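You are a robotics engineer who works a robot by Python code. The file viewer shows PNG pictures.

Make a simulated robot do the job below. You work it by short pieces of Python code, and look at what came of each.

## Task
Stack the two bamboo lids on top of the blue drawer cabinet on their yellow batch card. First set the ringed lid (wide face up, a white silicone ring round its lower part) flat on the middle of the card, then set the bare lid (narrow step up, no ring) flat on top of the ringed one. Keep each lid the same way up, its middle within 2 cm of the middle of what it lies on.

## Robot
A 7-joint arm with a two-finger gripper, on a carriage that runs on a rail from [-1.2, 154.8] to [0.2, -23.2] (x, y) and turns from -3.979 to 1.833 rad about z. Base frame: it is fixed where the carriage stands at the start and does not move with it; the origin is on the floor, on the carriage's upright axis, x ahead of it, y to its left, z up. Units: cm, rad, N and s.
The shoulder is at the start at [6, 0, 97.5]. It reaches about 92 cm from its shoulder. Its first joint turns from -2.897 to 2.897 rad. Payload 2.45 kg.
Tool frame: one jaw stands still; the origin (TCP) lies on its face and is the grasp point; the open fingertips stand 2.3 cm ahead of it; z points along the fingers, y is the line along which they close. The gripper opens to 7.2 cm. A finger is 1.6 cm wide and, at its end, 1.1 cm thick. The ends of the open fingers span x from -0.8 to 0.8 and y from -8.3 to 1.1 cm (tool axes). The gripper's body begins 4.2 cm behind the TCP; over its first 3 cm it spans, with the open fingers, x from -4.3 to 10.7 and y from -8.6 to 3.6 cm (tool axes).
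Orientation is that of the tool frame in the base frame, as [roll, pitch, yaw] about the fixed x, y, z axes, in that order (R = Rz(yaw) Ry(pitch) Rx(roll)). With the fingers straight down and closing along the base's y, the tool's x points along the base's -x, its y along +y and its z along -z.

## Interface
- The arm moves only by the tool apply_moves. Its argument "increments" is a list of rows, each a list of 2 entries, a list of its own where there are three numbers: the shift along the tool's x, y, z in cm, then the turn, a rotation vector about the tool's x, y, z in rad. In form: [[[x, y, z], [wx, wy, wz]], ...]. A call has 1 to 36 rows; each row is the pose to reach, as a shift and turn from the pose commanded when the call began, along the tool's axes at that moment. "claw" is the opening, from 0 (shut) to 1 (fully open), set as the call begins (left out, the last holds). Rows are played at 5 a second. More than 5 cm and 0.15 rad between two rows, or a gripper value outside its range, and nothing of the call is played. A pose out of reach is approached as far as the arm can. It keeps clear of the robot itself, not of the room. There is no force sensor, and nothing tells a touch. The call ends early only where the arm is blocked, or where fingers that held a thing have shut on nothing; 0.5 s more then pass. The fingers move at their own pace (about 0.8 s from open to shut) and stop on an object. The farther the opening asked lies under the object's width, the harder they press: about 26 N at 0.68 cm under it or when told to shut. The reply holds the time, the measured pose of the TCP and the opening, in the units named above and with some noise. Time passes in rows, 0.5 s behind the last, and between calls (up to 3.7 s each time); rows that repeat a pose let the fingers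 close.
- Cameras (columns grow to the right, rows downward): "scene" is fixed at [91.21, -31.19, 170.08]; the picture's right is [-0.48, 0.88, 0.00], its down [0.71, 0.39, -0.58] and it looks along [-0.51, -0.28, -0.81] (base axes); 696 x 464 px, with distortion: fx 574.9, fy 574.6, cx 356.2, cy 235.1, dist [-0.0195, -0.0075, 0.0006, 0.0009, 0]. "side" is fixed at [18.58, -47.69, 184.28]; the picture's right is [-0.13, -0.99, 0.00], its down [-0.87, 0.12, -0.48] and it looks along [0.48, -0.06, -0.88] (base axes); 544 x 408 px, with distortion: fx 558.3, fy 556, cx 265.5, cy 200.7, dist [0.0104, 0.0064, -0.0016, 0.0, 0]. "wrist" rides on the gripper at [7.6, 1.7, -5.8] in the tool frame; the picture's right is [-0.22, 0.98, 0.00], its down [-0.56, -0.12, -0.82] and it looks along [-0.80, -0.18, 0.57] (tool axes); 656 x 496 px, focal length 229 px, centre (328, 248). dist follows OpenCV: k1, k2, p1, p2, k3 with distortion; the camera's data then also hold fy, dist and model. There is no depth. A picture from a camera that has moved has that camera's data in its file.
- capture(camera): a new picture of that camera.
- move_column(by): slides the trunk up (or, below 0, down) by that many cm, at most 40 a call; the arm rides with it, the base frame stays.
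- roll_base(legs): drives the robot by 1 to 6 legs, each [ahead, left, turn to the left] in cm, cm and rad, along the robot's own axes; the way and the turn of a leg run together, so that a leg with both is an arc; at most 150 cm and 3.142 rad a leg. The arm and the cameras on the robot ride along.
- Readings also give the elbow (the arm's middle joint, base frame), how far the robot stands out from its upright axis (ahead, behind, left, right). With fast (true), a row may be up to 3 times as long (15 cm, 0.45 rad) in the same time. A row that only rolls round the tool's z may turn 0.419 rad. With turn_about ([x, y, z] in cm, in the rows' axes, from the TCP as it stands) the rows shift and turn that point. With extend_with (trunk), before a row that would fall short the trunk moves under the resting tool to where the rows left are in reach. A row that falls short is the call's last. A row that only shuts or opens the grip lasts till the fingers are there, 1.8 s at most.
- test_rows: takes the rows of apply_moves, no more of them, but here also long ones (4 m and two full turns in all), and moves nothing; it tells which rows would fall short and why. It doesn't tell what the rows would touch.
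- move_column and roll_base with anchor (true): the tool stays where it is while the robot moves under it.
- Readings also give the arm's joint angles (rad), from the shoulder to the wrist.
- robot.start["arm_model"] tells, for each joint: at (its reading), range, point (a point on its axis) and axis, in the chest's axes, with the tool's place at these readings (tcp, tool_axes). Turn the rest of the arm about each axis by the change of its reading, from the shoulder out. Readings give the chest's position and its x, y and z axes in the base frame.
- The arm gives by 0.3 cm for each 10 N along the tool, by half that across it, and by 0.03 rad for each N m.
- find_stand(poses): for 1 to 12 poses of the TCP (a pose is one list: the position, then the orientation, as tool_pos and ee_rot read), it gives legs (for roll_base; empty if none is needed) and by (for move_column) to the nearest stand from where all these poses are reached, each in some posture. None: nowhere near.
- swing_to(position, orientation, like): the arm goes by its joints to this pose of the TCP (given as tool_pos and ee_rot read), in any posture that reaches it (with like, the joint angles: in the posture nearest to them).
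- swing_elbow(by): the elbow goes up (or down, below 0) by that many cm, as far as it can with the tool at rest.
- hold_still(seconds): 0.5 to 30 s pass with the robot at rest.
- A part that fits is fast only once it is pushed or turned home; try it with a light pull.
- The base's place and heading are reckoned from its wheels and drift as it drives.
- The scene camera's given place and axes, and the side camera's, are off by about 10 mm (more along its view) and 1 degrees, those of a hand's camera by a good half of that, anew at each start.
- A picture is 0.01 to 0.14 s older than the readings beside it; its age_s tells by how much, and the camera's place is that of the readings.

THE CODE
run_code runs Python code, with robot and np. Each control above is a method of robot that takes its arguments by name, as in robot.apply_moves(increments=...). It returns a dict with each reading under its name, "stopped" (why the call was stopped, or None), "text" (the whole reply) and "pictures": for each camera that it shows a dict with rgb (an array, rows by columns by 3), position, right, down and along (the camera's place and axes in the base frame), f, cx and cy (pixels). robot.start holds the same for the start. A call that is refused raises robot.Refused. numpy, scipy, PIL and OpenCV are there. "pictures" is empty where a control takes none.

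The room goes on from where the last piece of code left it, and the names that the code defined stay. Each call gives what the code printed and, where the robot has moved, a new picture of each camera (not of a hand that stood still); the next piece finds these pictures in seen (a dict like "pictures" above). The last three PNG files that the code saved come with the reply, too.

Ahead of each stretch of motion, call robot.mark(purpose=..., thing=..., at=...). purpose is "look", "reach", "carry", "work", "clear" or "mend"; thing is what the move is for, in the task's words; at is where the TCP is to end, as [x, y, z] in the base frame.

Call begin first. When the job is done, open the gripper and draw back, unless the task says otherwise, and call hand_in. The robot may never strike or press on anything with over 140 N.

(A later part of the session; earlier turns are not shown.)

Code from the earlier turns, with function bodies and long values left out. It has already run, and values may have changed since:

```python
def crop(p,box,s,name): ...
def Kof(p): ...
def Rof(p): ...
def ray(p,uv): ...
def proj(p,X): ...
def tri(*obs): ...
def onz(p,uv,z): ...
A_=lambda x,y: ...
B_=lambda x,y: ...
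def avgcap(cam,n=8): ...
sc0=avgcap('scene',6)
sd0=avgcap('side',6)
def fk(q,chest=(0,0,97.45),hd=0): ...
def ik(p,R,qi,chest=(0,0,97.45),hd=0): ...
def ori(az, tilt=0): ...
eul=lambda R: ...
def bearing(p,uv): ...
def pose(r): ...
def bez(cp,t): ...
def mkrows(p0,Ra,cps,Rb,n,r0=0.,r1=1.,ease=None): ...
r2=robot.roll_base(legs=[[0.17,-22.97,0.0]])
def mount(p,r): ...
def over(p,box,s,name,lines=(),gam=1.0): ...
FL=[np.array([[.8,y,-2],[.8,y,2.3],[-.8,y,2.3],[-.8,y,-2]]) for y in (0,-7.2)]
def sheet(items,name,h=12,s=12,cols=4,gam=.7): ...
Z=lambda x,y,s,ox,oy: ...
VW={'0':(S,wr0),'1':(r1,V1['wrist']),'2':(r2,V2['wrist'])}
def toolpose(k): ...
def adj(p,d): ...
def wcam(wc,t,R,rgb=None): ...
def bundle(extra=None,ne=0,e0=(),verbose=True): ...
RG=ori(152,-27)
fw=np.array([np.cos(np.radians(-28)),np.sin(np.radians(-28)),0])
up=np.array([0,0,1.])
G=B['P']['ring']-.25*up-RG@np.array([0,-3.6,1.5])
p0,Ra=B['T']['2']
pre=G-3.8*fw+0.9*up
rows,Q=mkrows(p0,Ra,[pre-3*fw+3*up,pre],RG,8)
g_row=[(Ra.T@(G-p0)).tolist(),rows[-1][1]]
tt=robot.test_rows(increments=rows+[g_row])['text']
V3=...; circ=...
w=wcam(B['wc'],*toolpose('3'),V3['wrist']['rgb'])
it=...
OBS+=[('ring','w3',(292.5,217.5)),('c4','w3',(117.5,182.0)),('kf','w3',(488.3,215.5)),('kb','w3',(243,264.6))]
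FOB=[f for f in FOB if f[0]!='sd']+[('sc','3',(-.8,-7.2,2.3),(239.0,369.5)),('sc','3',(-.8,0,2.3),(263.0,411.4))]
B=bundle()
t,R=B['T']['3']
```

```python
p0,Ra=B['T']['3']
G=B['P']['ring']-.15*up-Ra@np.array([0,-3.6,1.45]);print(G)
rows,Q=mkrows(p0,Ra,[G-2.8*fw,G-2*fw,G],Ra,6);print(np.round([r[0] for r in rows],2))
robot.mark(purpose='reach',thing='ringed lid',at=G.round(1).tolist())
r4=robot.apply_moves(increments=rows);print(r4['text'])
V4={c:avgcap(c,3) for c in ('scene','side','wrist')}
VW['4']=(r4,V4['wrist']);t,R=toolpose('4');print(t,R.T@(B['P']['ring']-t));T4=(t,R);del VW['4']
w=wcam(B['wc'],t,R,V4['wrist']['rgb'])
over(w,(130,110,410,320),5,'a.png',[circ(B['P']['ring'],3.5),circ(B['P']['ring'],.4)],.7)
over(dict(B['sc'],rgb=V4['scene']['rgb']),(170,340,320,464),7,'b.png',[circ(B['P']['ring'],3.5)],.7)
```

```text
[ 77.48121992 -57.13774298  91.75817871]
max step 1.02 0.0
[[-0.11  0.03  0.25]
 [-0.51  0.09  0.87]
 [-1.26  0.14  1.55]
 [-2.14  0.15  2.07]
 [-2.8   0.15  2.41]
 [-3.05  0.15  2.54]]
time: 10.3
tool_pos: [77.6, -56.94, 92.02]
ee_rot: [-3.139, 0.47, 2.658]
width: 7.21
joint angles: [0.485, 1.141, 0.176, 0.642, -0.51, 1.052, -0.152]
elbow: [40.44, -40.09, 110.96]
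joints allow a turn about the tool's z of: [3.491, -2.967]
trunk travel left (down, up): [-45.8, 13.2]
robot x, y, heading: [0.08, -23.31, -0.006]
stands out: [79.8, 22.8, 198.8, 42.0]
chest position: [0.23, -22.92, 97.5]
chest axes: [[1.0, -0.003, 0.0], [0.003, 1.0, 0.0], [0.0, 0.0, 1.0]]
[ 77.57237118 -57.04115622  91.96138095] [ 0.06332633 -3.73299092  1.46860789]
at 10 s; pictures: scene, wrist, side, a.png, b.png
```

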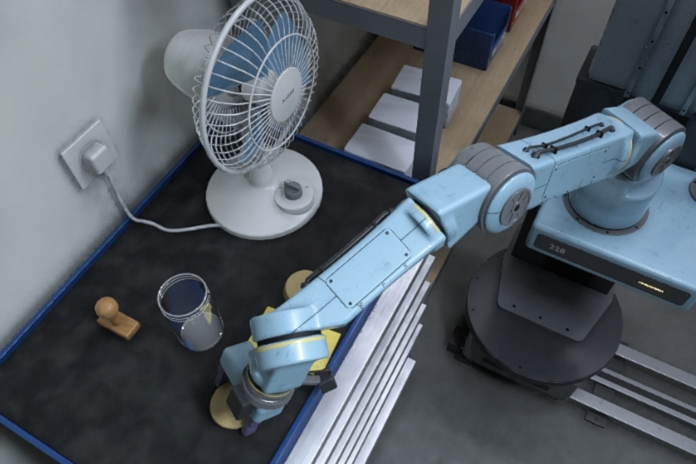

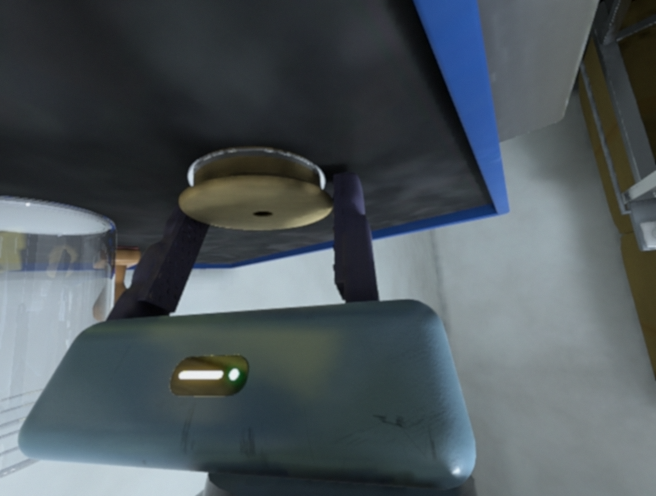

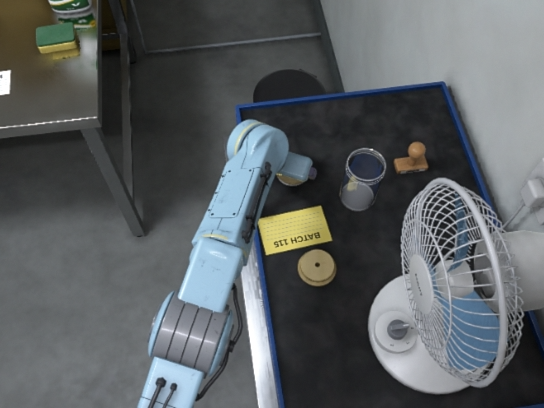

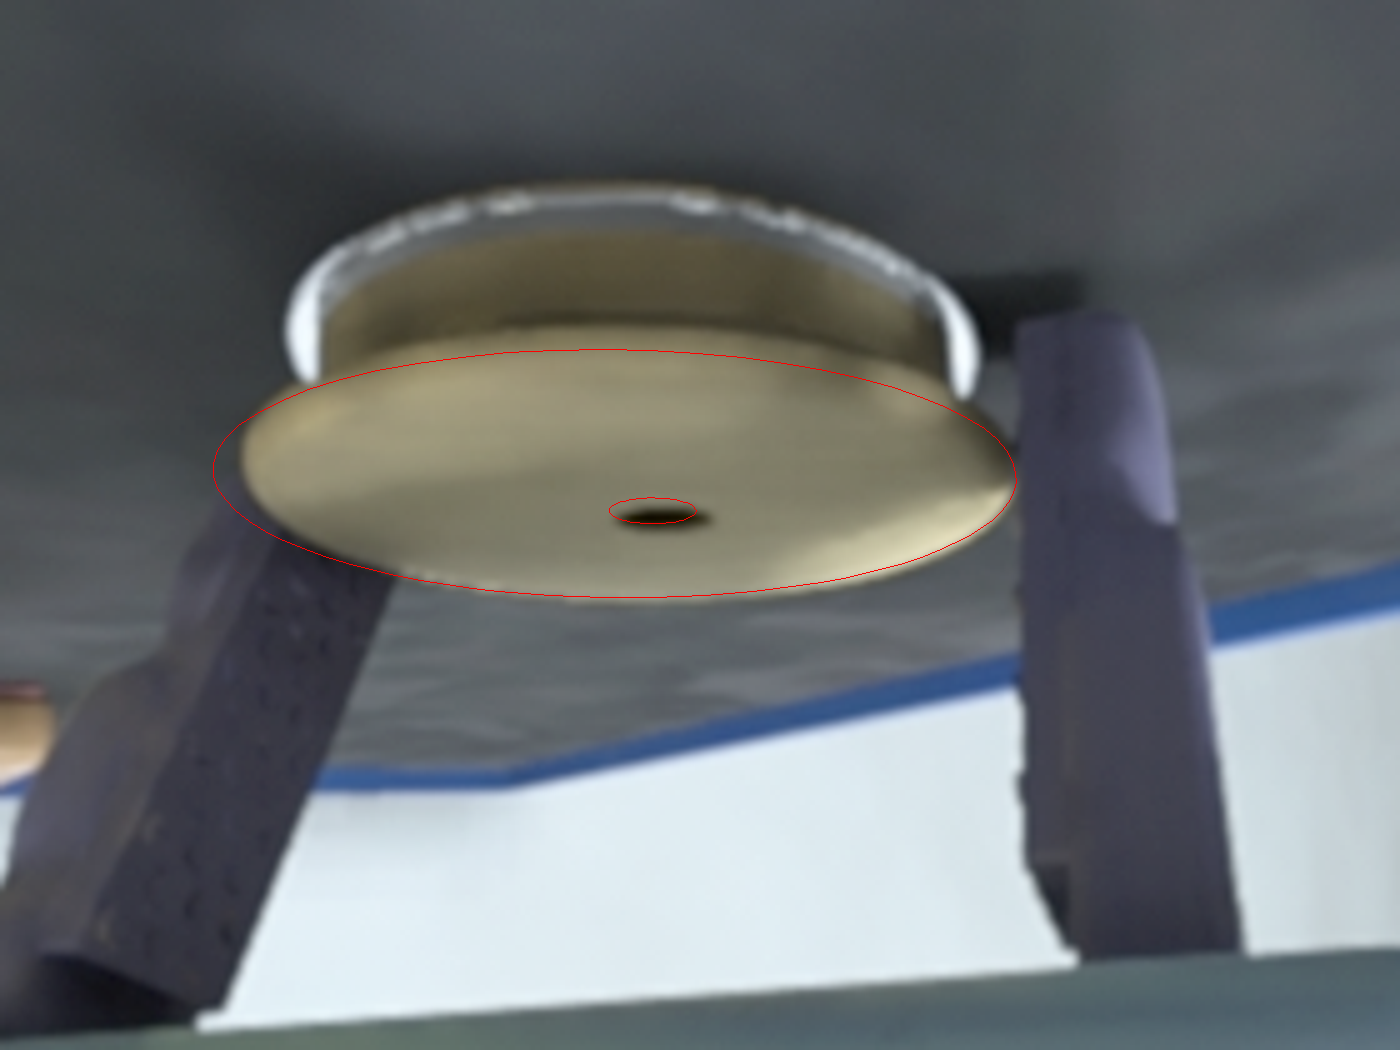

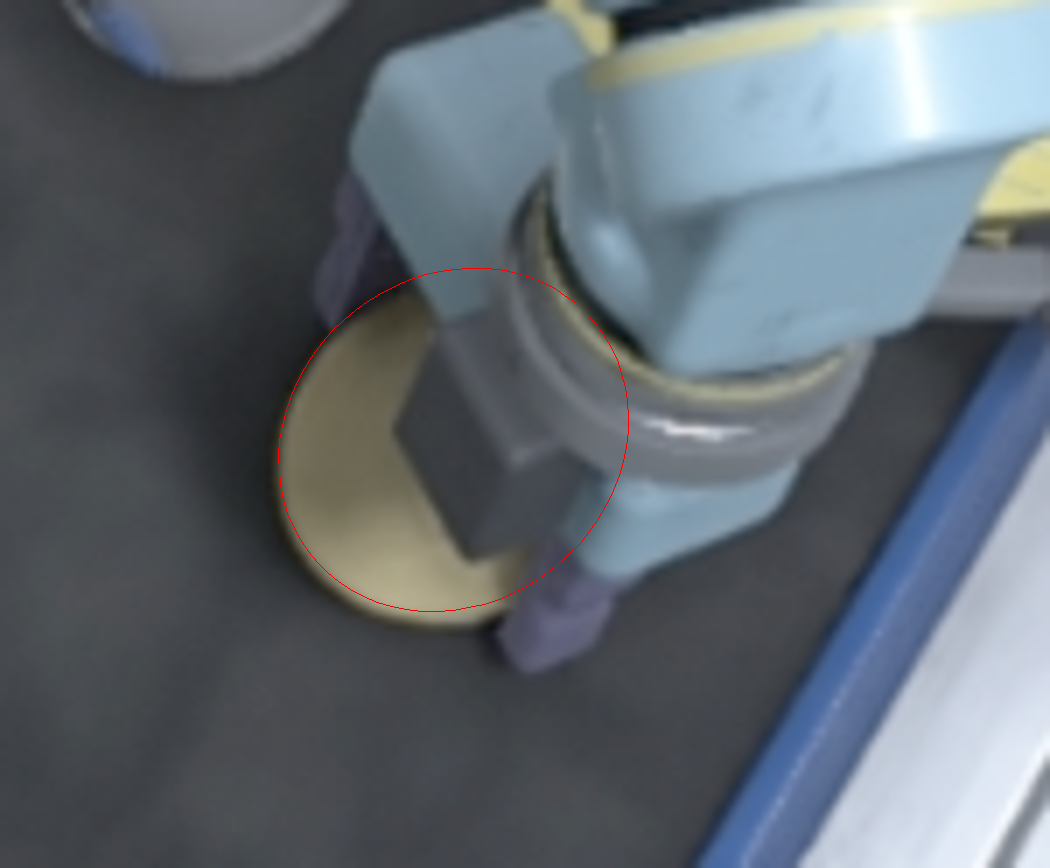

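```python
t,R=T4;Lh=onz(w,Z(662,519,5,130,110),B['P']['ring'][2]);print(Lh,R.T@(Lh-.15*up-t))
z3=[0,0,0]
if abs((R.T@(Lh-.15*up-t))[0])<.5:
    r5=robot.apply_moves(increments=[[z3,z3]],claw=0.85);print(r5['text'])
    V5={c:avgcap(c,3) for c in ('wrist',)}
    def tp(r,p):
        VW['x']=(r,p);o=toolpose('x');del VW['x'];return o
    T5=tp(r5,V5['wrist']);print(T5[0])
    w5=wcam(B['wc'],*T5,V5['wrist']['rgb'])
    over(w5,(130,110,410,320),5,'a.png',[circ(Lh,3.5),circ(Lh,.4)],.7)
```

```text
[ 76.57908961 -60.78524941  90.63253951] [-0.09794106 -3.77190756  1.71899246]
time: 11.5
tool_pos: [77.64, -56.95, 92.06]
ee_rot: [-3.136, 0.472, 2.658]
width: 6.84
joint angles: [0.485, 1.143, 0.175, 0.637, -0.511, 1.054, -0.152]
elbow: [40.41, -40.34, 111.2]
joints allow a turn about the tool's z of: [3.491, -2.967]
trunk travel left (down, up): [-45.8, 13.2]
robot x, y, heading: [0.08, -23.31, -0.006]
stands out: [79.9, 22.8, 198.8, 41.7]
chest position: [0.21, -22.91, 97.5]
chest axes: [[1.0, -0.0031, 0.0002], [0.0031, 1.0, -0.0001], [-0.0002, 0.0001, 1.0]]
[ 77.6163575  -57.05456236  92.00366477]
at 12 s; pictures: scene, wrist, side, a.png
```

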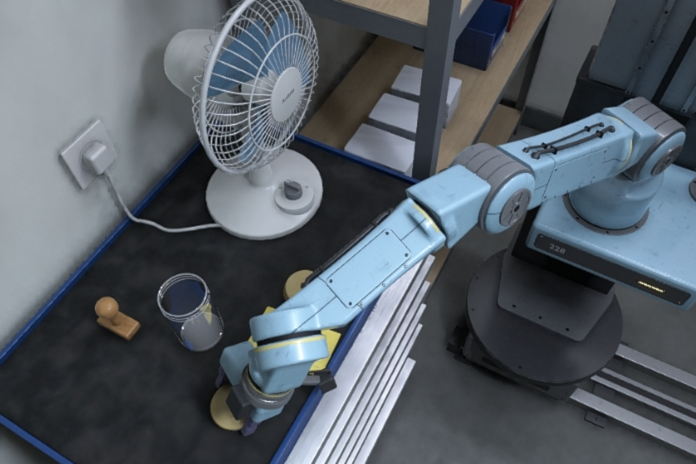

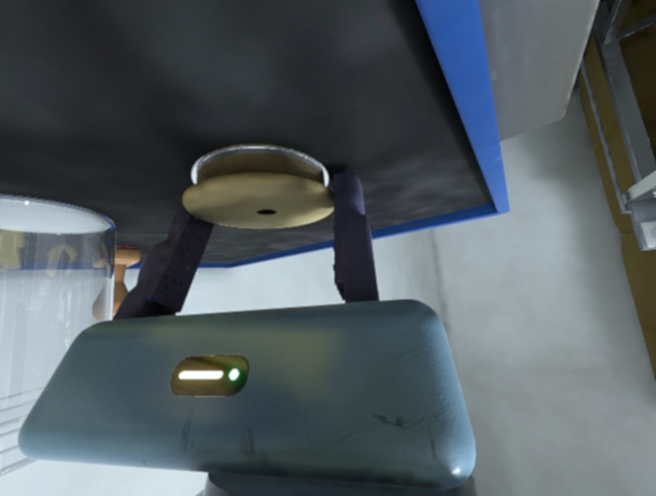

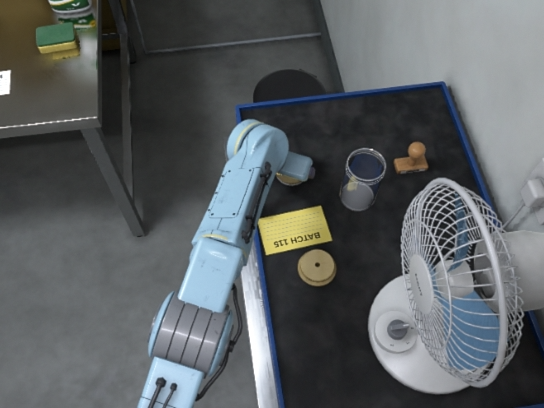

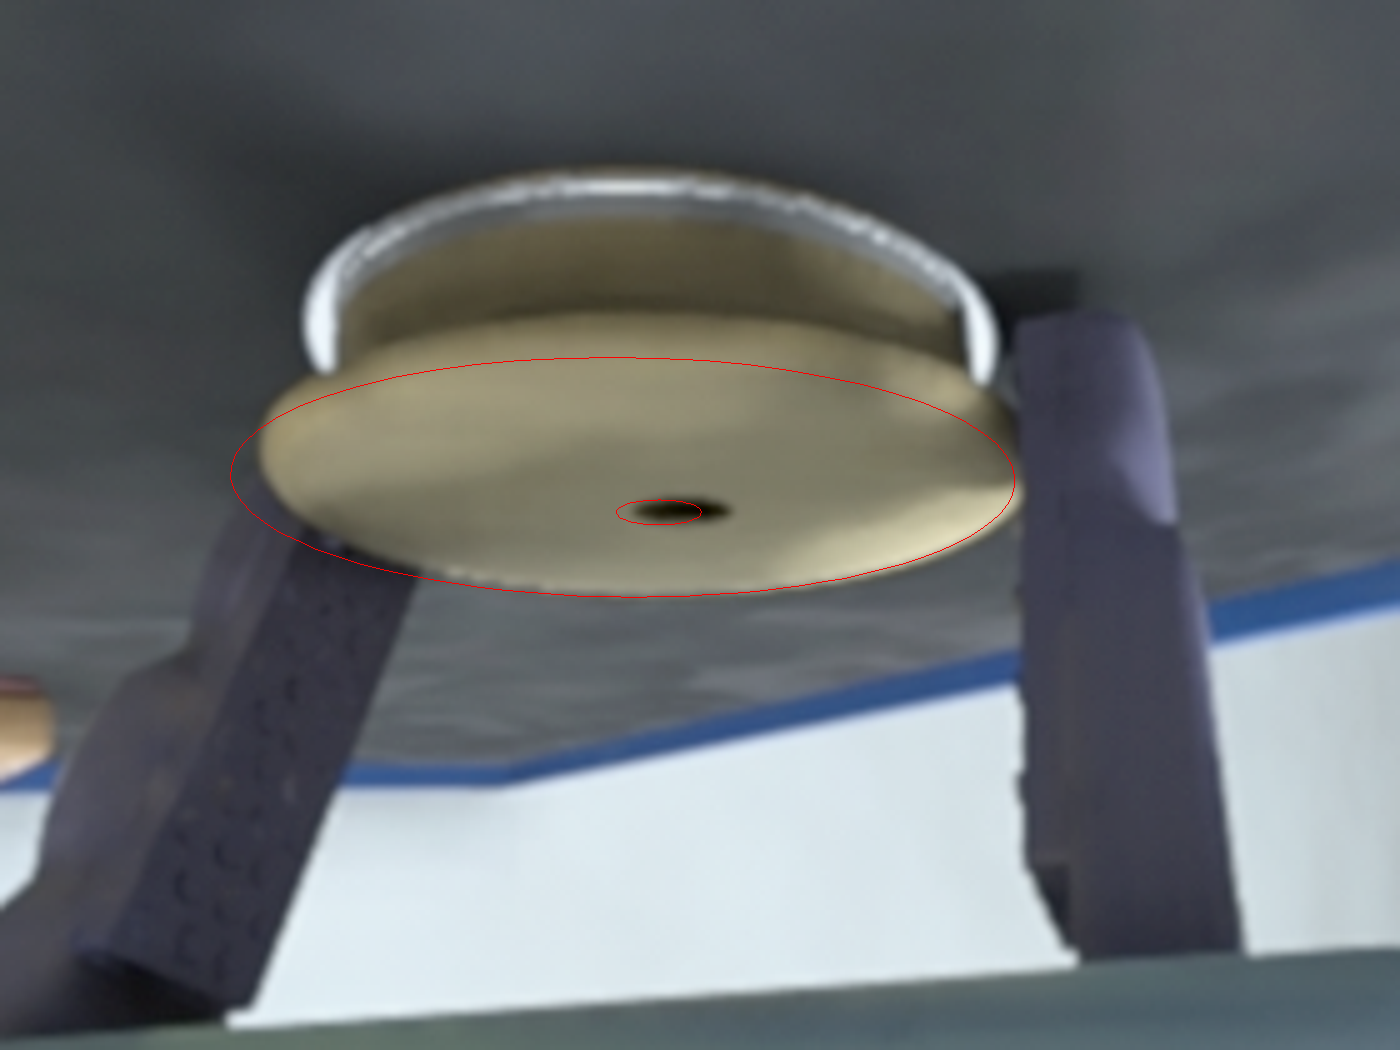

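```python
C=np.mean([B['P'][n] for n in ('c1','c2','c3','c4')],0);print(C)
p0,Ra=T5
Lnow=p0+Ra@np.array([0,-3.45,1.65])
D=p0+np.r_[(C-Lnow)[:2],-0.03];print(D)
rows,Q=mkrows(p0,Ra,[p0+5*up-1.0*fw,D+5*up,D],Ra,13);print(Q.round(1))
tt=robot.test_rows(increments=rows)['text'];print(tt)
if 'every row' in tt:
    robot.mark(purpose='carry',thing='ringed lid',at=D.round(1).tolist())
    r6=robot.apply_moves(increments=rows);print(r6['text'])
    V6={c:avgcap(c,3) for c in ('scene','side','wrist')}
    T6=tp(r6,V6['wrist']);print(T6[0])
    w6=wcam(B['wc'],*T6,V6['wrist']['rgb']);card=np.array([B['P'][n] for n in ('c1','c2','c3','c4','c1')])
    over(w6,(130,110,410,320),5,'a.png',[circ(C+1.59*up,3.5),circ(C+1.59*up,.4),card],.7)
```

```text
[ 64.01071612 -58.95444644  89.04473081]
[ 64.96120571 -55.54773118  91.97366477]
max step 1.95 0.0
[[ 77.6 -57.   92.2]
 [ 77.3 -57.   92.9]
 [ 76.7 -56.8  93.8]
 [ 75.6 -56.7  94.7]
 [ 74.  -56.5  95.3]
 [ 72.1 -56.3  95.7]
 [ 70.2 -56.   95.7]
 [ 68.3 -55.9  95.4]
 [ 66.8 -55.7  94.8]
 [ 65.6 -55.6  93.8]
 [ 65.1 -55.6  92.9]
 [ 65.  -55.5  92.2]
 [ 65.  -55.5  92. ]]
every row is in reach
time: 13.5
tool_pos: [67.87, -55.62, 95.26]
ee_rot: [-3.138, 0.473, 2.657]
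width: 6.08
joint angles: [0.588, 0.791, 0.192, 1.288, -0.424, 0.707, -0.019]
elbow: [32.59, -40.23, 123.6]
joints allow a turn about the tool's z of: [4.189, -3.316]
trunk travel left (down, up): [-45.8, 13.2]
robot x, y, heading: [0.09, -23.31, -0.006]
stands out: [70.1, 22.8, 198.8, 39.7]
chest position: [0.2, -22.91, 97.5]
chest axes: [[1.0, -0.003, 0.0003], [0.003, 1.0, -0.0001], [-0.0003, 0.0001, 1.0]]
stopped in row 9: the held thing left the tool; the commanded pose is now the measured one
[ 67.90386936 -55.73425031  95.16423421]
at 13 s; pictures: scene, wrist, side, a.png
```

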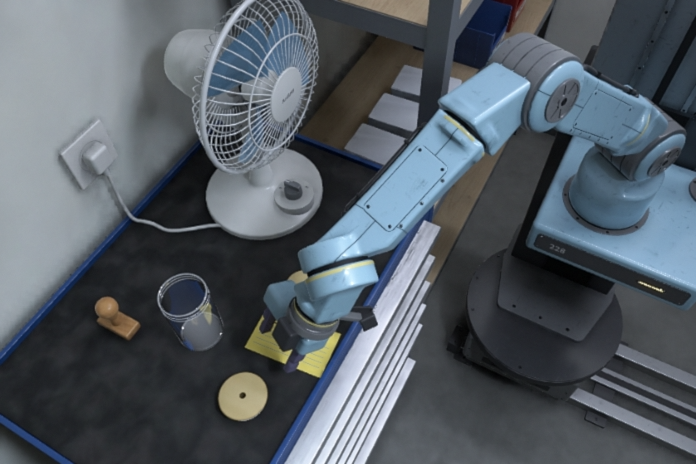

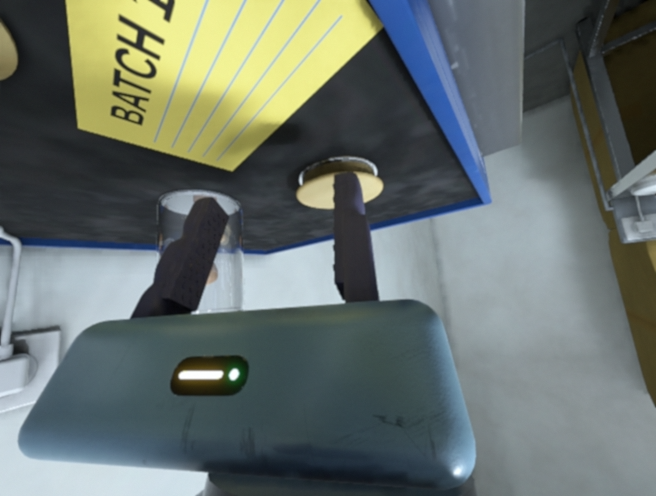

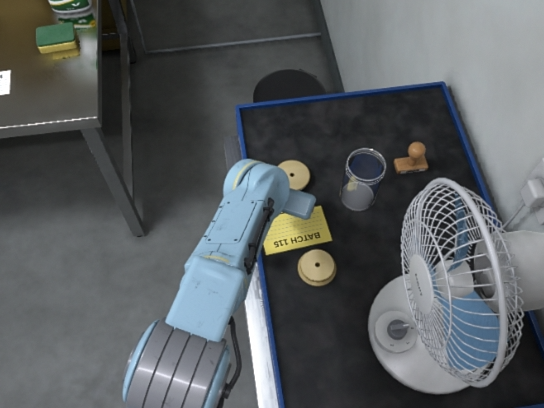

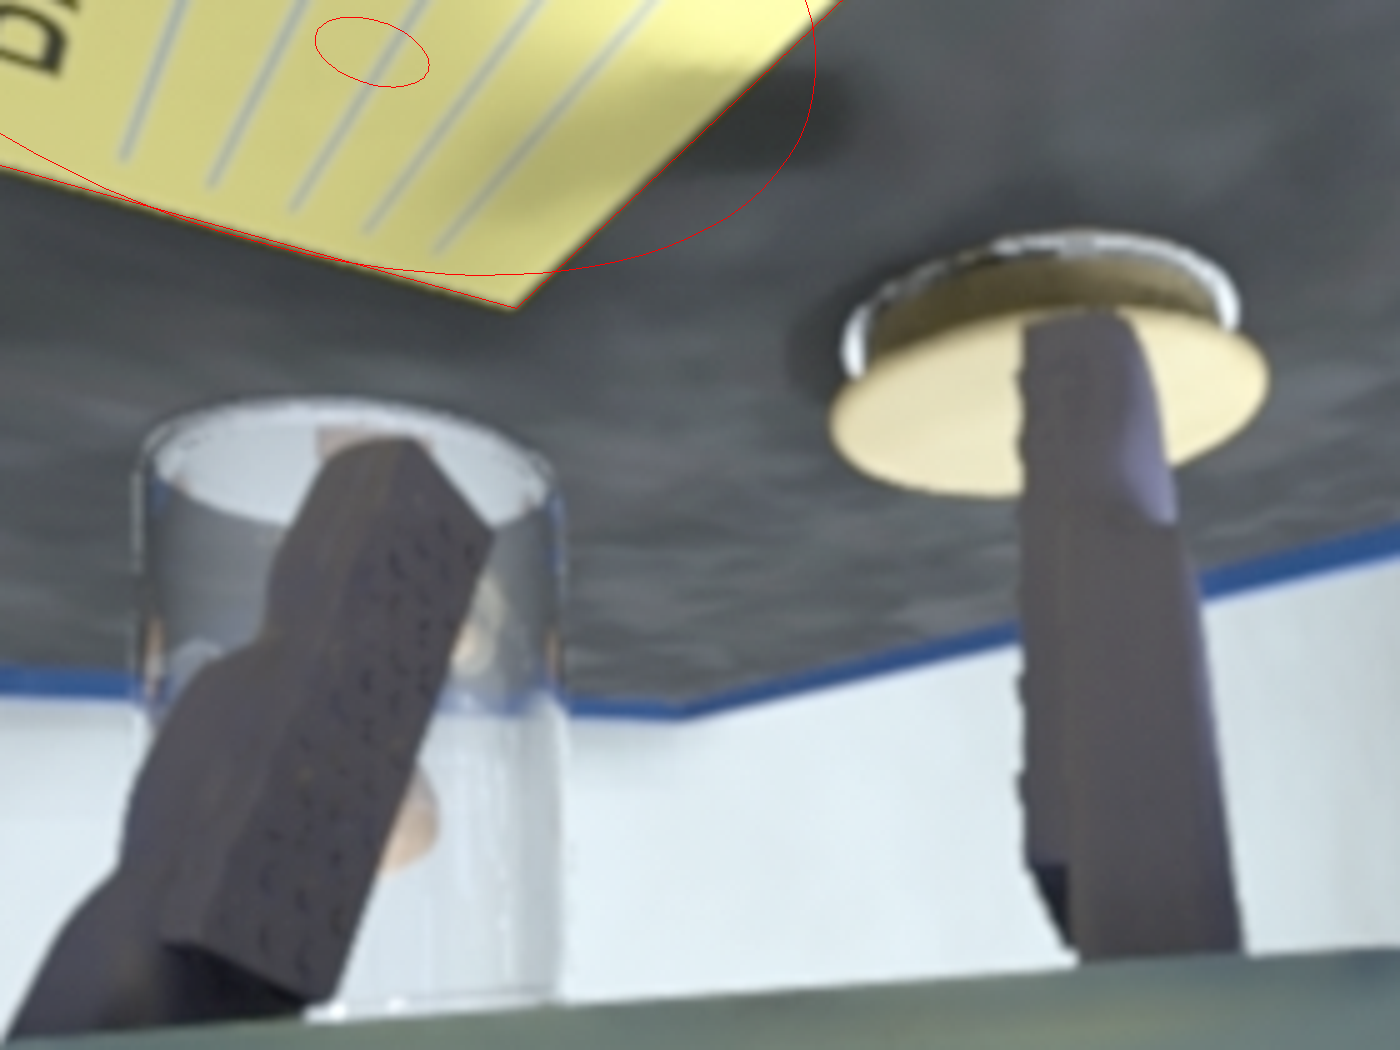

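```python
def hole(p,uv,h=5):
    x,y=int(round(uv[0])),int(round(uv[1]));g=p['rgb'][y-h:y+h+1,x-h:x+h+1].astype(float).mean(2)
    wt=np.clip(np.median(g)-g-25,0,40);Y,X=np.mgrid[-h:h+1,-h:h+1]
    return np.array([x+(wt*X).sum()/wt.sum(),y+(wt*Y).sum()/wt.sum()])
zt=B['P']['ring'][2];ztab=C[2]
a0=onz(B['sc'],hole(sc0,(234,402)),zt);a1=onz(B['sc'],hole(V6['scene'],(242,395)),zt)
b0=onz(B['sd'],hole(sd0,(292,168)),zt);b1=onz(B['sd'],hole(V6['side'],(292,174),3),zt)
print(a0,a1,a1-a0,b1-b0)
L1n=B['P']['ring']+(a1-a0);print(L1n)
over(w6,(270,140,410,230),9,'a.png',[circ(L1n,3.5),circ(L1n-.3*up,3.5),circ(L1n,2.9,ztab)],.7)
over(dict(B['sc'],rgb=V6['scene']['rgb']),(140,260,350,440),6,'b.png',[circ(L1n,3.5),card],.8)
over(w5,(280,150,370,230),13,'c.png',[],.5)
```

```text
[ 76.38400896 -60.60206932  90.63253951] [ 75.03365878 -60.21732199  90.63253951] [-1.35035018  0.38474733  0.        ] [-1.39298552  0.39631683  0.        ]
[ 75.01946359 -60.2458485   90.63253951]
at 13 s; pictures: a.png, b.png, c.png
```

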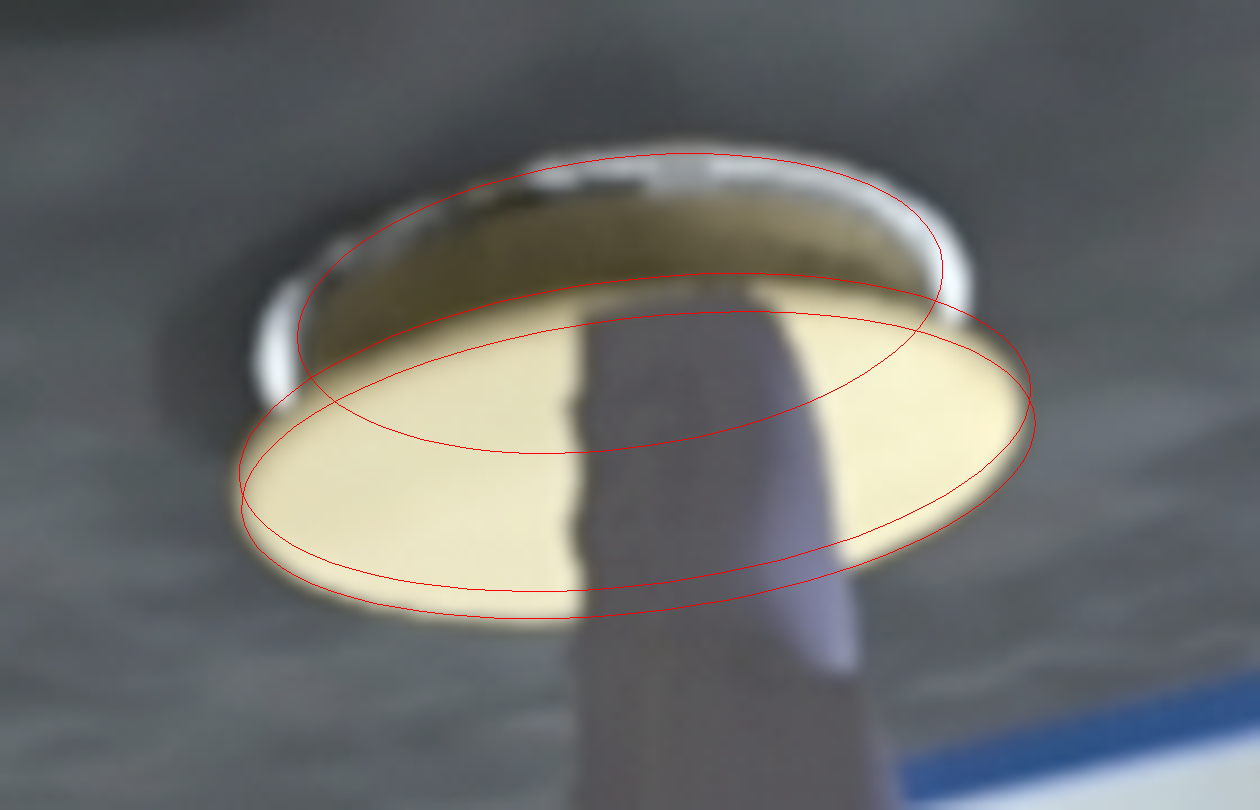

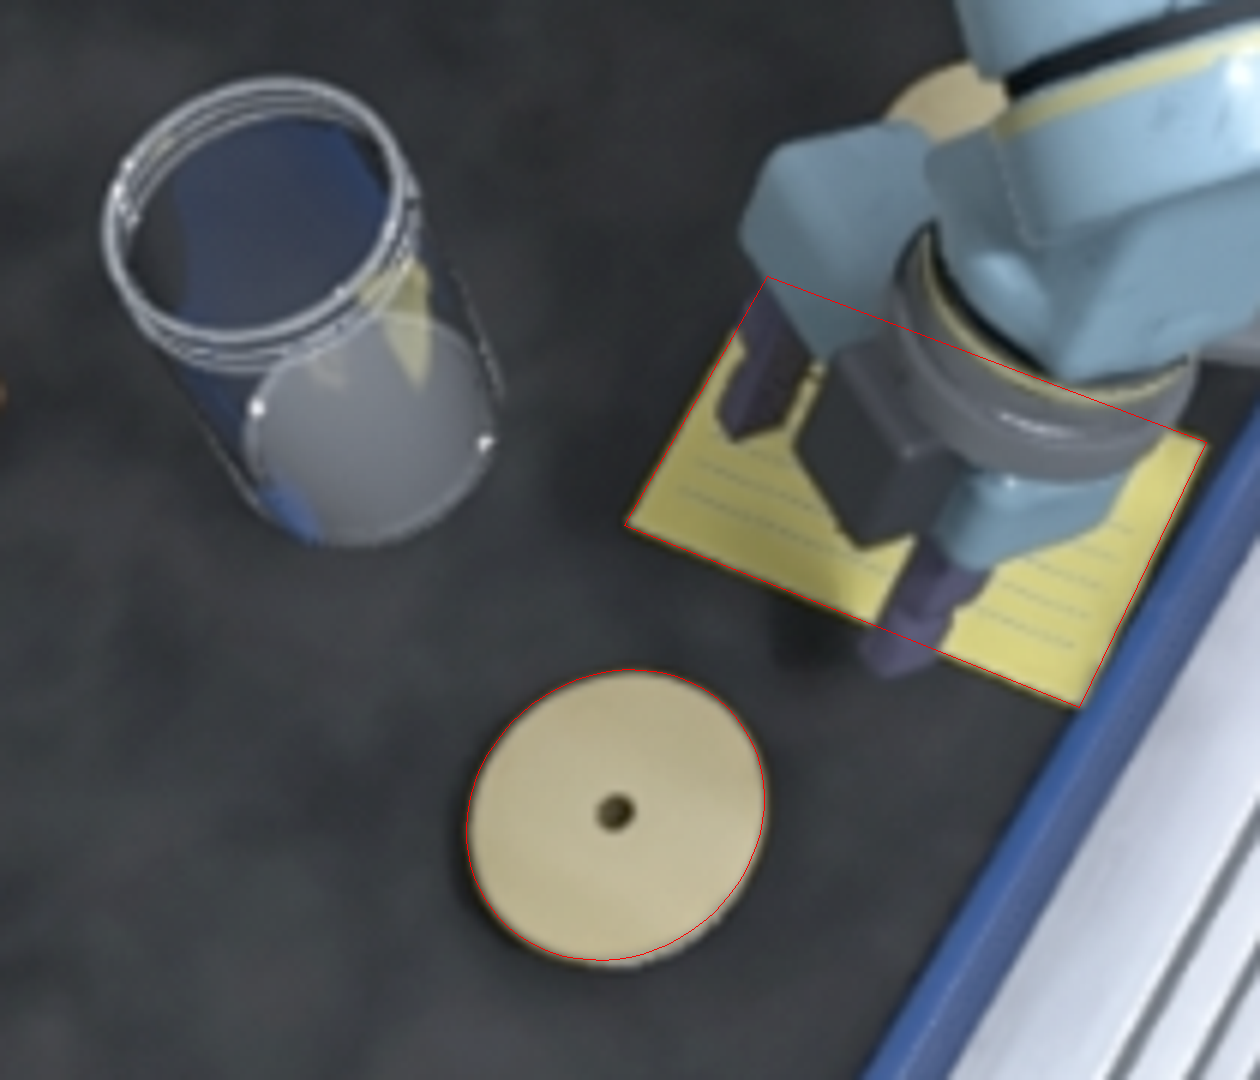

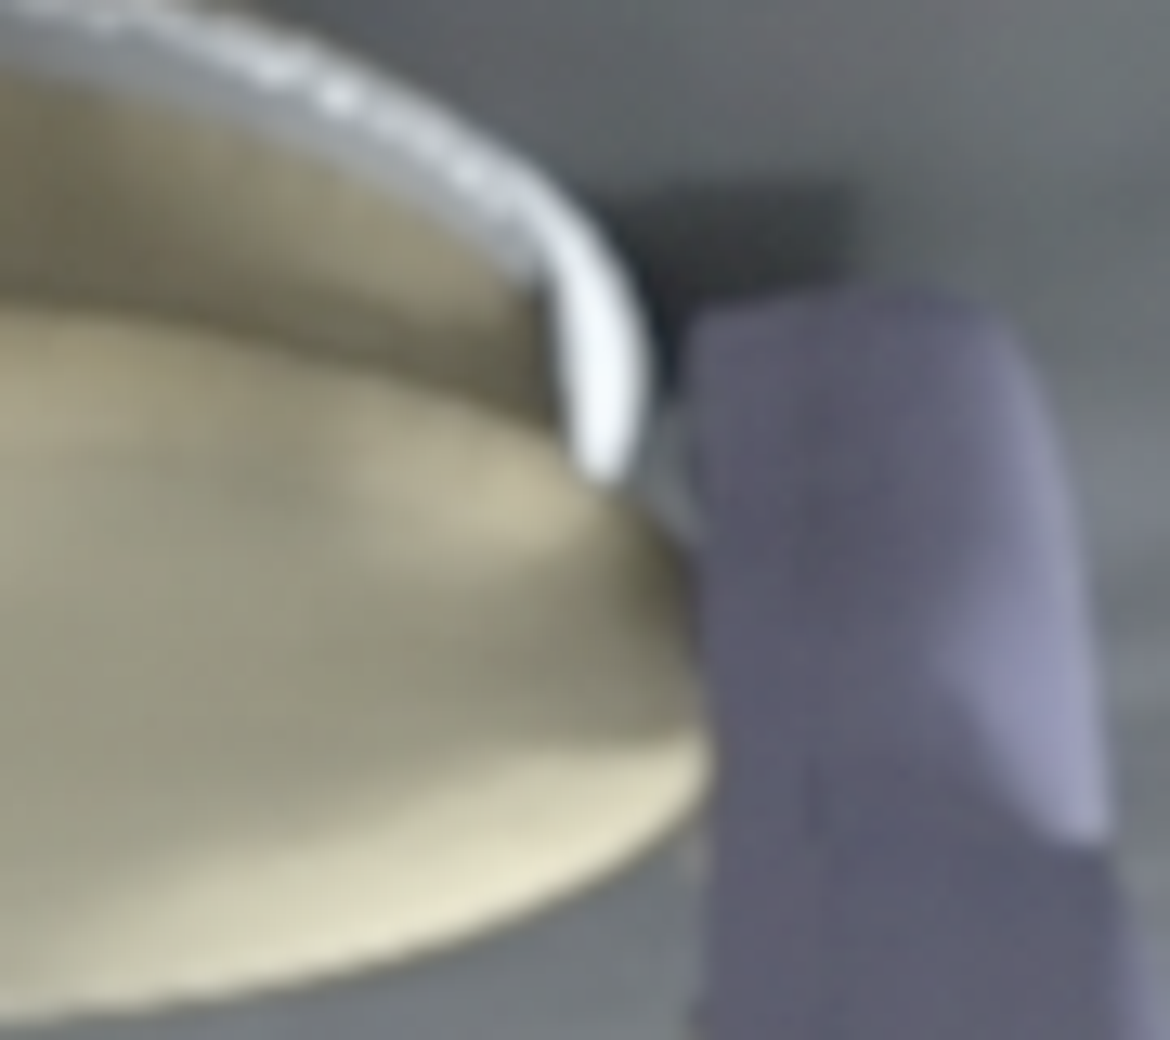

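```python
p0,Ra=T6
RG=ori(152,-26)
G=L1n-.15*up-RG@np.array([0.05,-3.6,1.25]);print(G)
pre=G-3.3*fw+0.35*up
rows,Q=mkrows(p0,Ra,[pre-1.8*fw+1.0*up,pre],RG,6)
robot.mark(purpose='mend',thing='ringed lid',at=G.round(1).tolist())
r7=robot.apply_moves(increments=rows,claw=1.0);print(r7['text'],pre)
V7={c:avgcap(c,3) for c in ('scene','wrist')}
T7=tp(r7,V7['wrist']);t,R=T7;print(t,R.T@(L1n-t))
w7=wcam(B['wc'],*T7,V7['wrist']['rgb'])
over(w7,(130,110,410,320),5,'a.png',[circ(L1n,3.5),circ(L1n,.4),circ(L1n,2.95,ztab)],.7)
```

```text
[ 76.26541718 -56.83108159  91.62795062]
max step 1.61 0.005
time: 15.6
tool_pos: [73.31, -55.31, 91.97]
ee_rot: [3.14, 0.454, 2.656]
width: 7.21
joint angles: [0.515, 0.962, 0.169, 1.025, -0.45, 0.833, -0.044]
elbow: [37.36, -39.93, 117.56]
joints allow a turn about the tool's z of: [3.84, -3.142]
trunk travel left (down, up): [-45.8, 13.2]
robot x, y, heading: [0.08, -23.31, -0.006]
stands out: [75.6, 22.8, 198.8, 40.2]
chest position: [0.23, -22.92, 97.5]
chest axes: [[1.0, -0.003, -0.0001], [0.003, 1.0, 0.0001], [0.0001, -0.0001, 1.0]] [ 73.35169013 -55.28182543  91.97795062]
[ 73.29322023 -55.33275885  91.93080418] [-2.87095518 -3.54031097  2.83331464]
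at 16 s; pictures: scene, wrist, side, a.png
```

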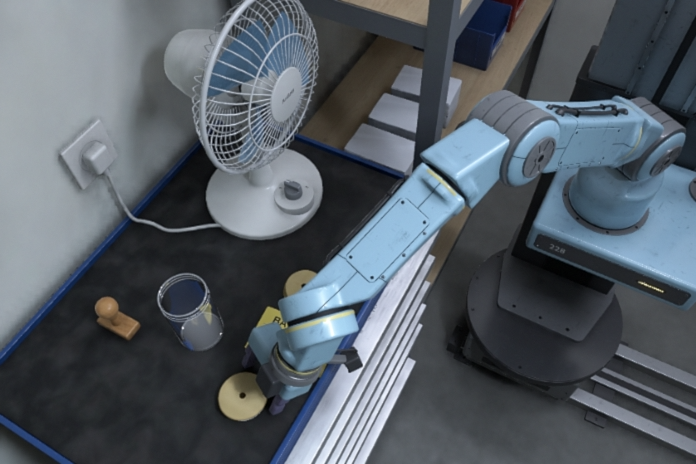

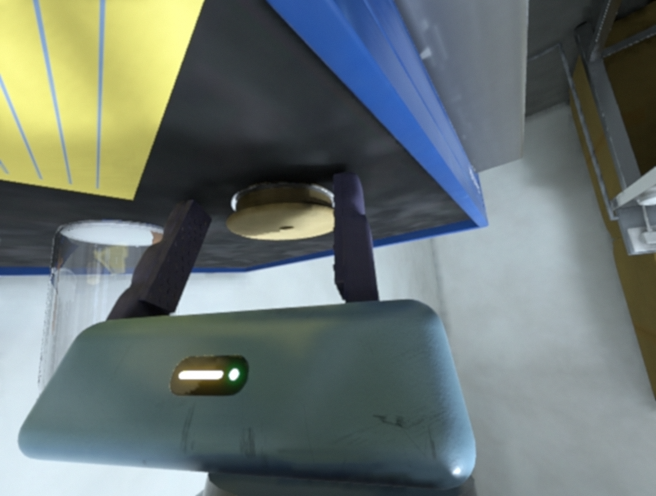

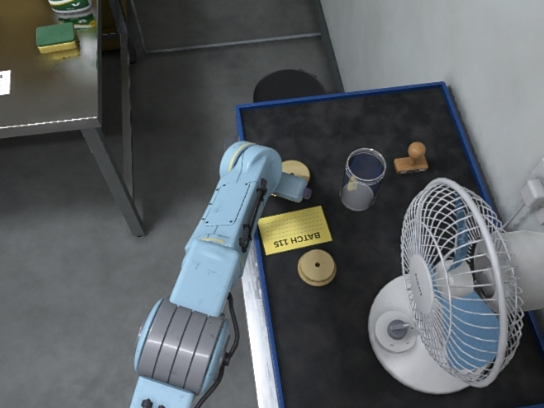

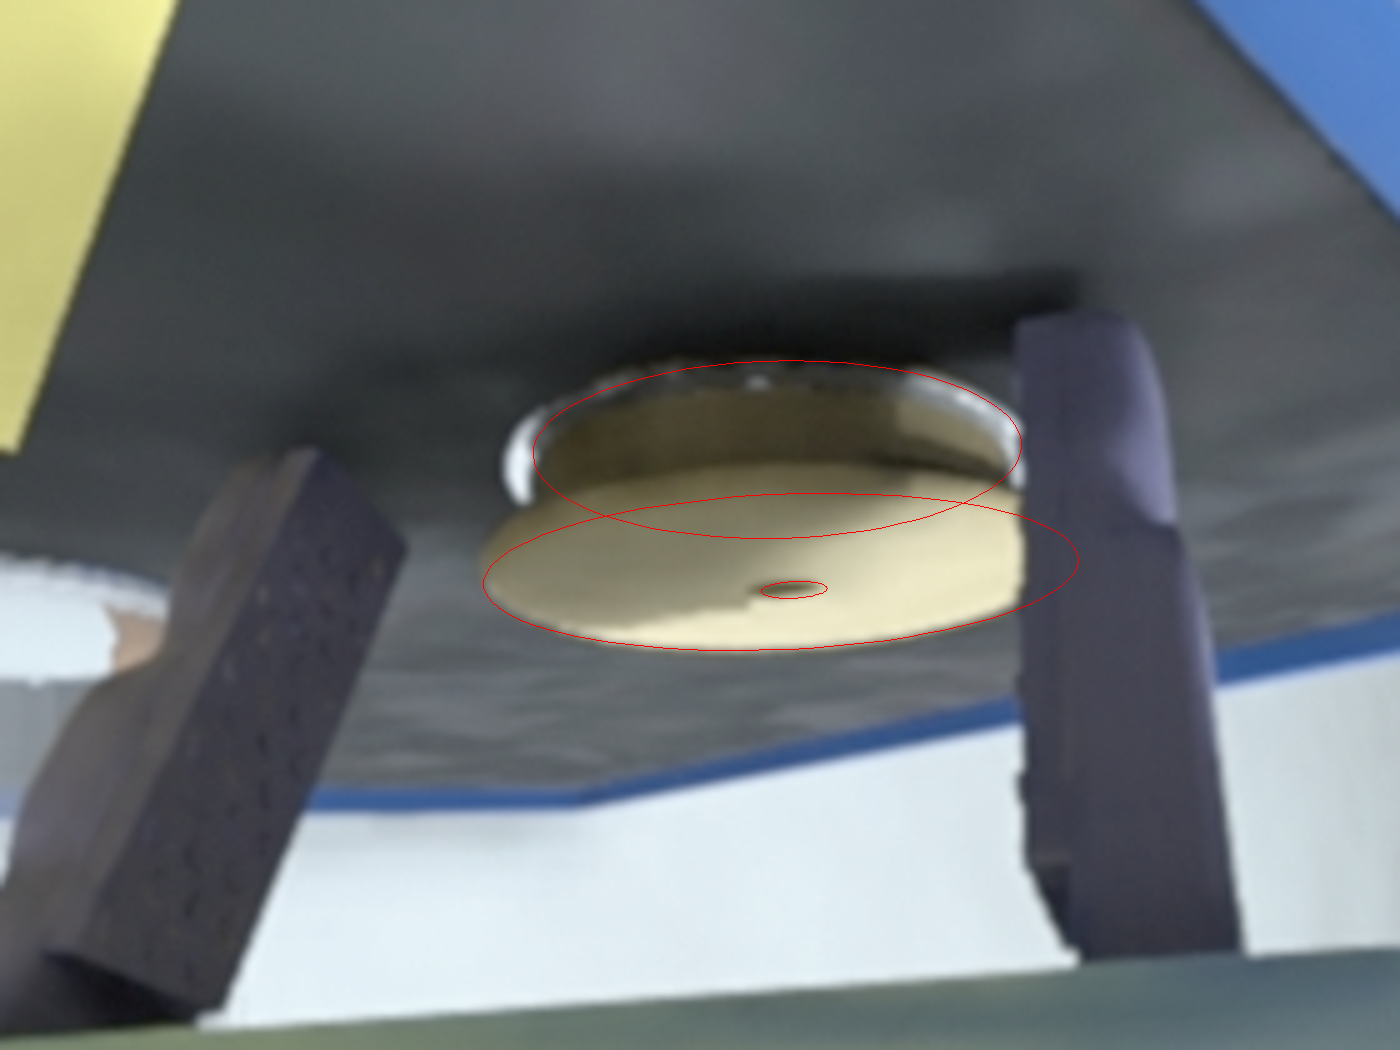

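```python
p0,Ra=T7
G=p0+3.4*fw-0.40*up-0.06*Ra[:,1]
rows,Q=mkrows(p0,Ra,[G-2.4*fw,G],Ra,6)
robot.mark(purpose='mend',thing='ringed lid',at=G.round(1).tolist())
r8=robot.apply_moves(increments=rows);print(r8['text'],G)
V8={c:avgcap(c,3) for c in ('scene','wrist')}
T8=tp(r8,V8['wrist']);t,R=T8;print(t,R.T@(L1n-.15*up-t))
w8=wcam(B['wc'],*T8,V8['wrist']['rgb'])
over(w8,(130,110,410,320),5,'a.png',[circ(L1n,3.5),circ(L1n,.4),circ(L1n,2.95,ztab)],.7)
over(dict(B['sc'],rgb=V8['scene']['rgb']),(170,340,320,464),7,'b.png',[circ(L1n,3.5)],.7)
```

```text
max step 0.86 0.0
time: 17.1
tool_pos: [76.38, -56.97, 91.72]
ee_rot: [3.14, 0.454, 2.656]
width: 7.21
joint angles: [0.497, 1.096, 0.164, 0.744, -0.475, 1.004, -0.141]
elbow: [39.86, -40.37, 112.58]
joints allow a turn about the tool's z of: [3.491, -2.967]
trunk travel left (down, up): [-45.8, 13.2]
robot x, y, heading: [0.08, -23.31, -0.006]
stands out: [78.7, 22.8, 198.8, 41.9]
chest position: [0.23, -22.92, 97.5]
chest axes: [[1.0, -0.003, -0.0001], [0.003, 1.0, 0.0], [0.0001, 0.0, 1.0]] [ 76.26720809 -56.98201004  91.53066314]
[ 76.3338416  -57.02138496  91.62899812] [ 0.19043012 -3.46695894  1.17603321]
at 17 s; pictures: scene, wrist, side, a.png, b.png
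```

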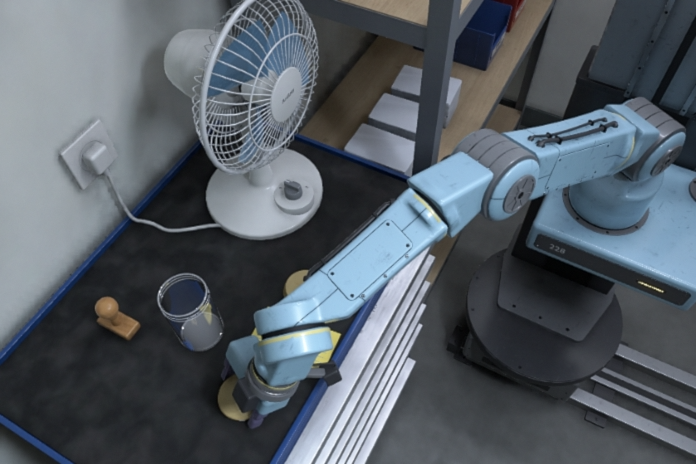

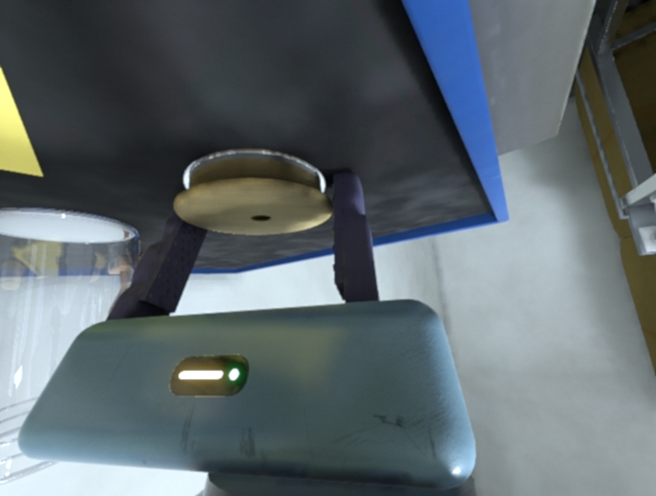

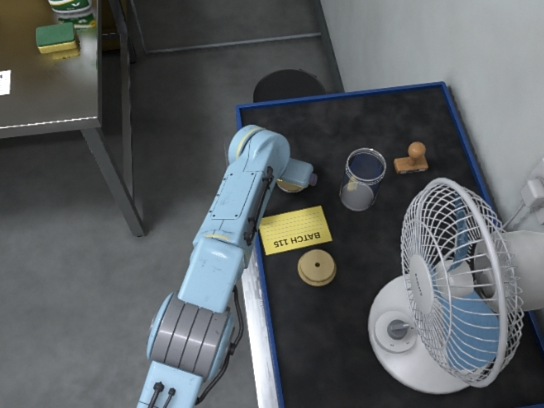

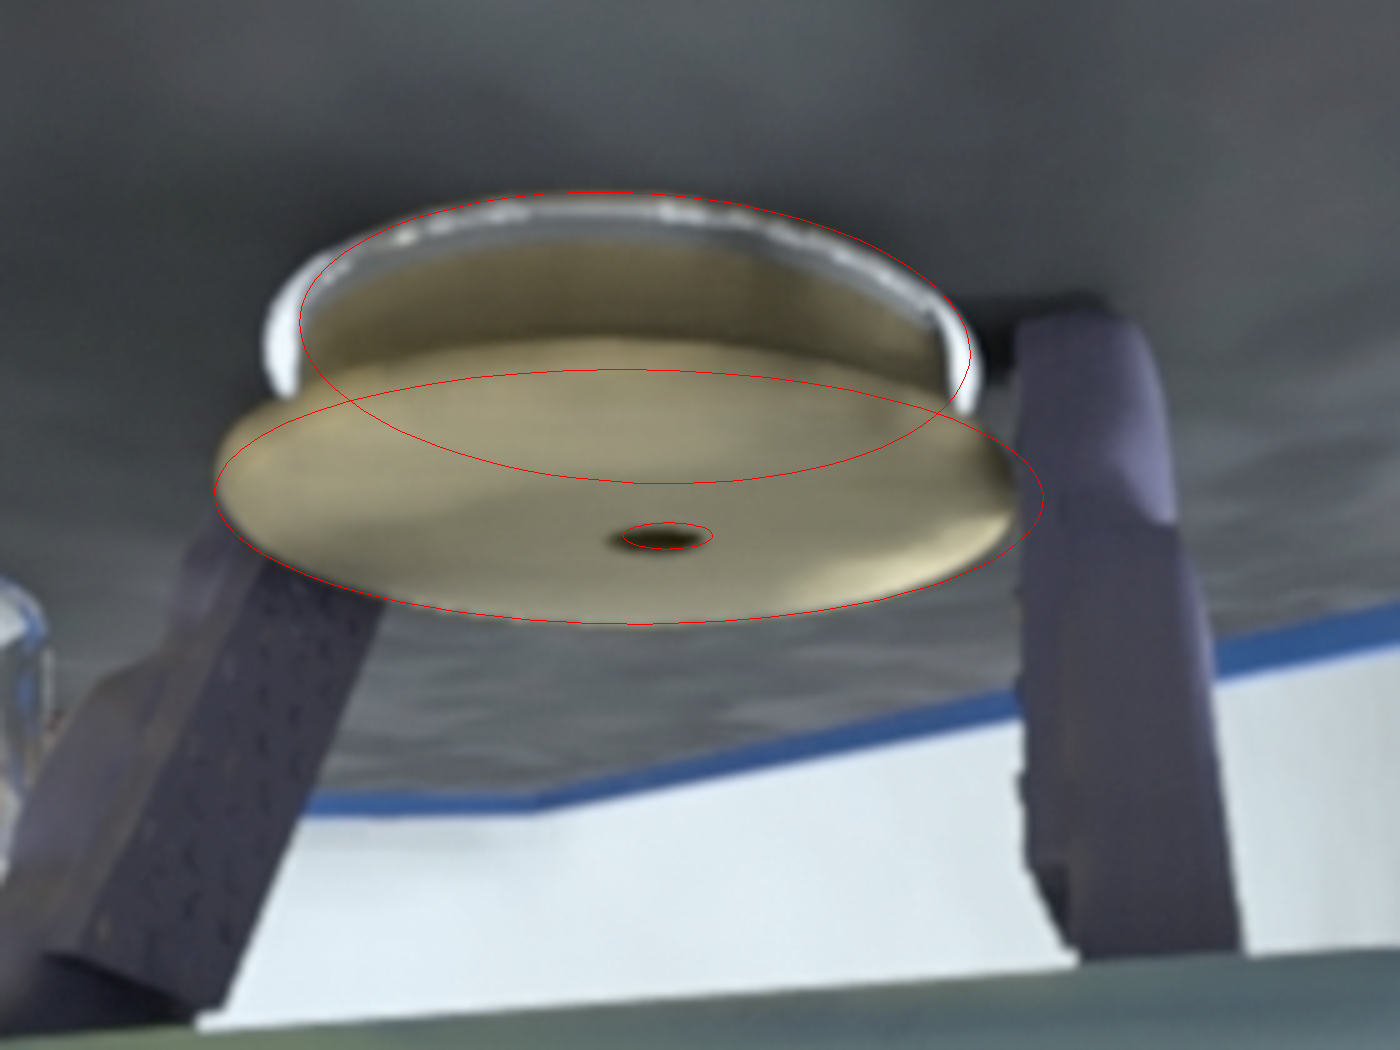

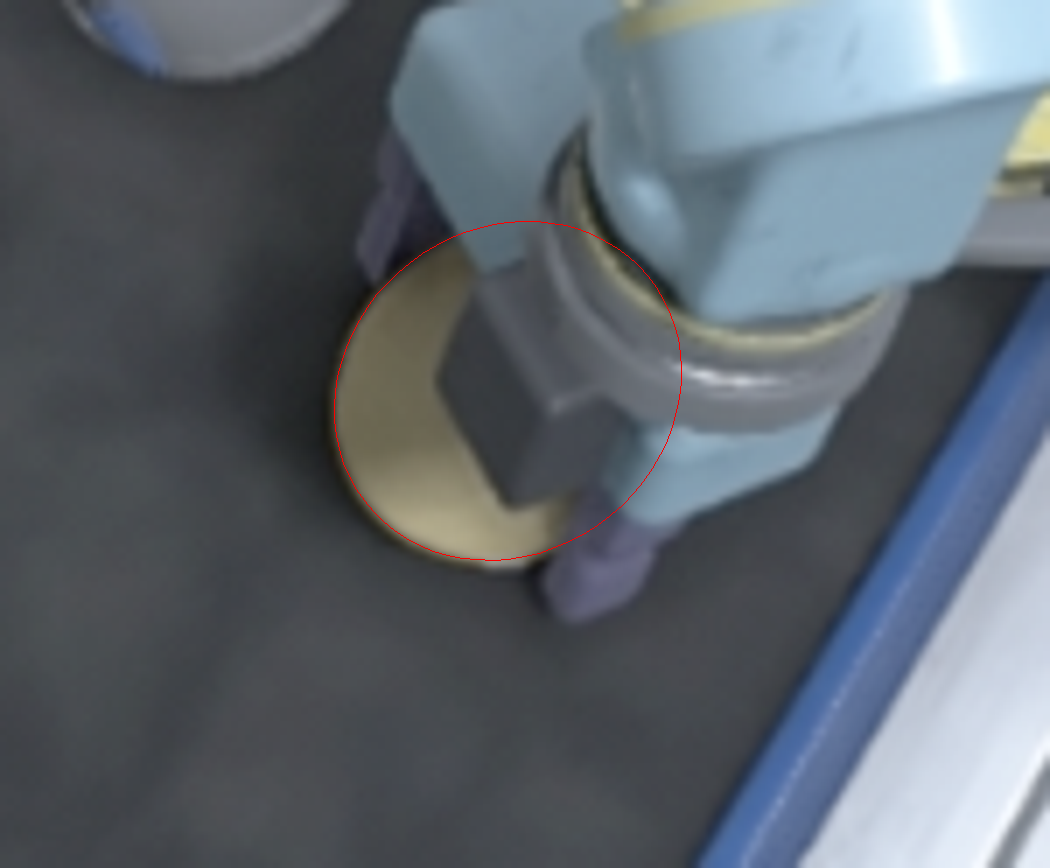

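```python
r9=robot.apply_moves(increments=[[z3,z3]],claw=0.92);print(r9['text'])
V9={c:avgcap(c,3) for c in ('wrist',)}
T9=tp(r9,V9['wrist']);print(T9[0])
w9=wcam(B['wc'],*T9,V9['wrist']['rgb'])
over(w9,(130,110,410,320),5,'a.png',[circ(L1n,3.5),circ(L1n,.4),circ(L1n,2.95,ztab)],.7)
```

```text
time: 17.8
tool_pos: [76.37, -57.0, 91.75]
ee_rot: [3.142, 0.454, 2.658]
width: 6.92
joint angles: [0.497, 1.096, 0.164, 0.745, -0.476, 1.004, -0.14]
elbow: [39.86, -40.37, 112.58]
joints allow a turn about the tool's z of: [3.491, -2.967]
trunk travel left (down, up): [-45.8, 13.2]
robot x, y, heading: [0.08, -23.31, -0.006]
stands out: [78.6, 22.8, 198.8, 41.7]
chest position: [0.22, -22.92, 97.5]
chest axes: [[1.0, -0.003, 0.0], [0.003, 1.0, 0.0], [0.0, 0.0, 1.0]]
[ 76.31846596 -57.04849287  91.65905479]
at 18 s; pictures: scene, wrist, side, a.png
```

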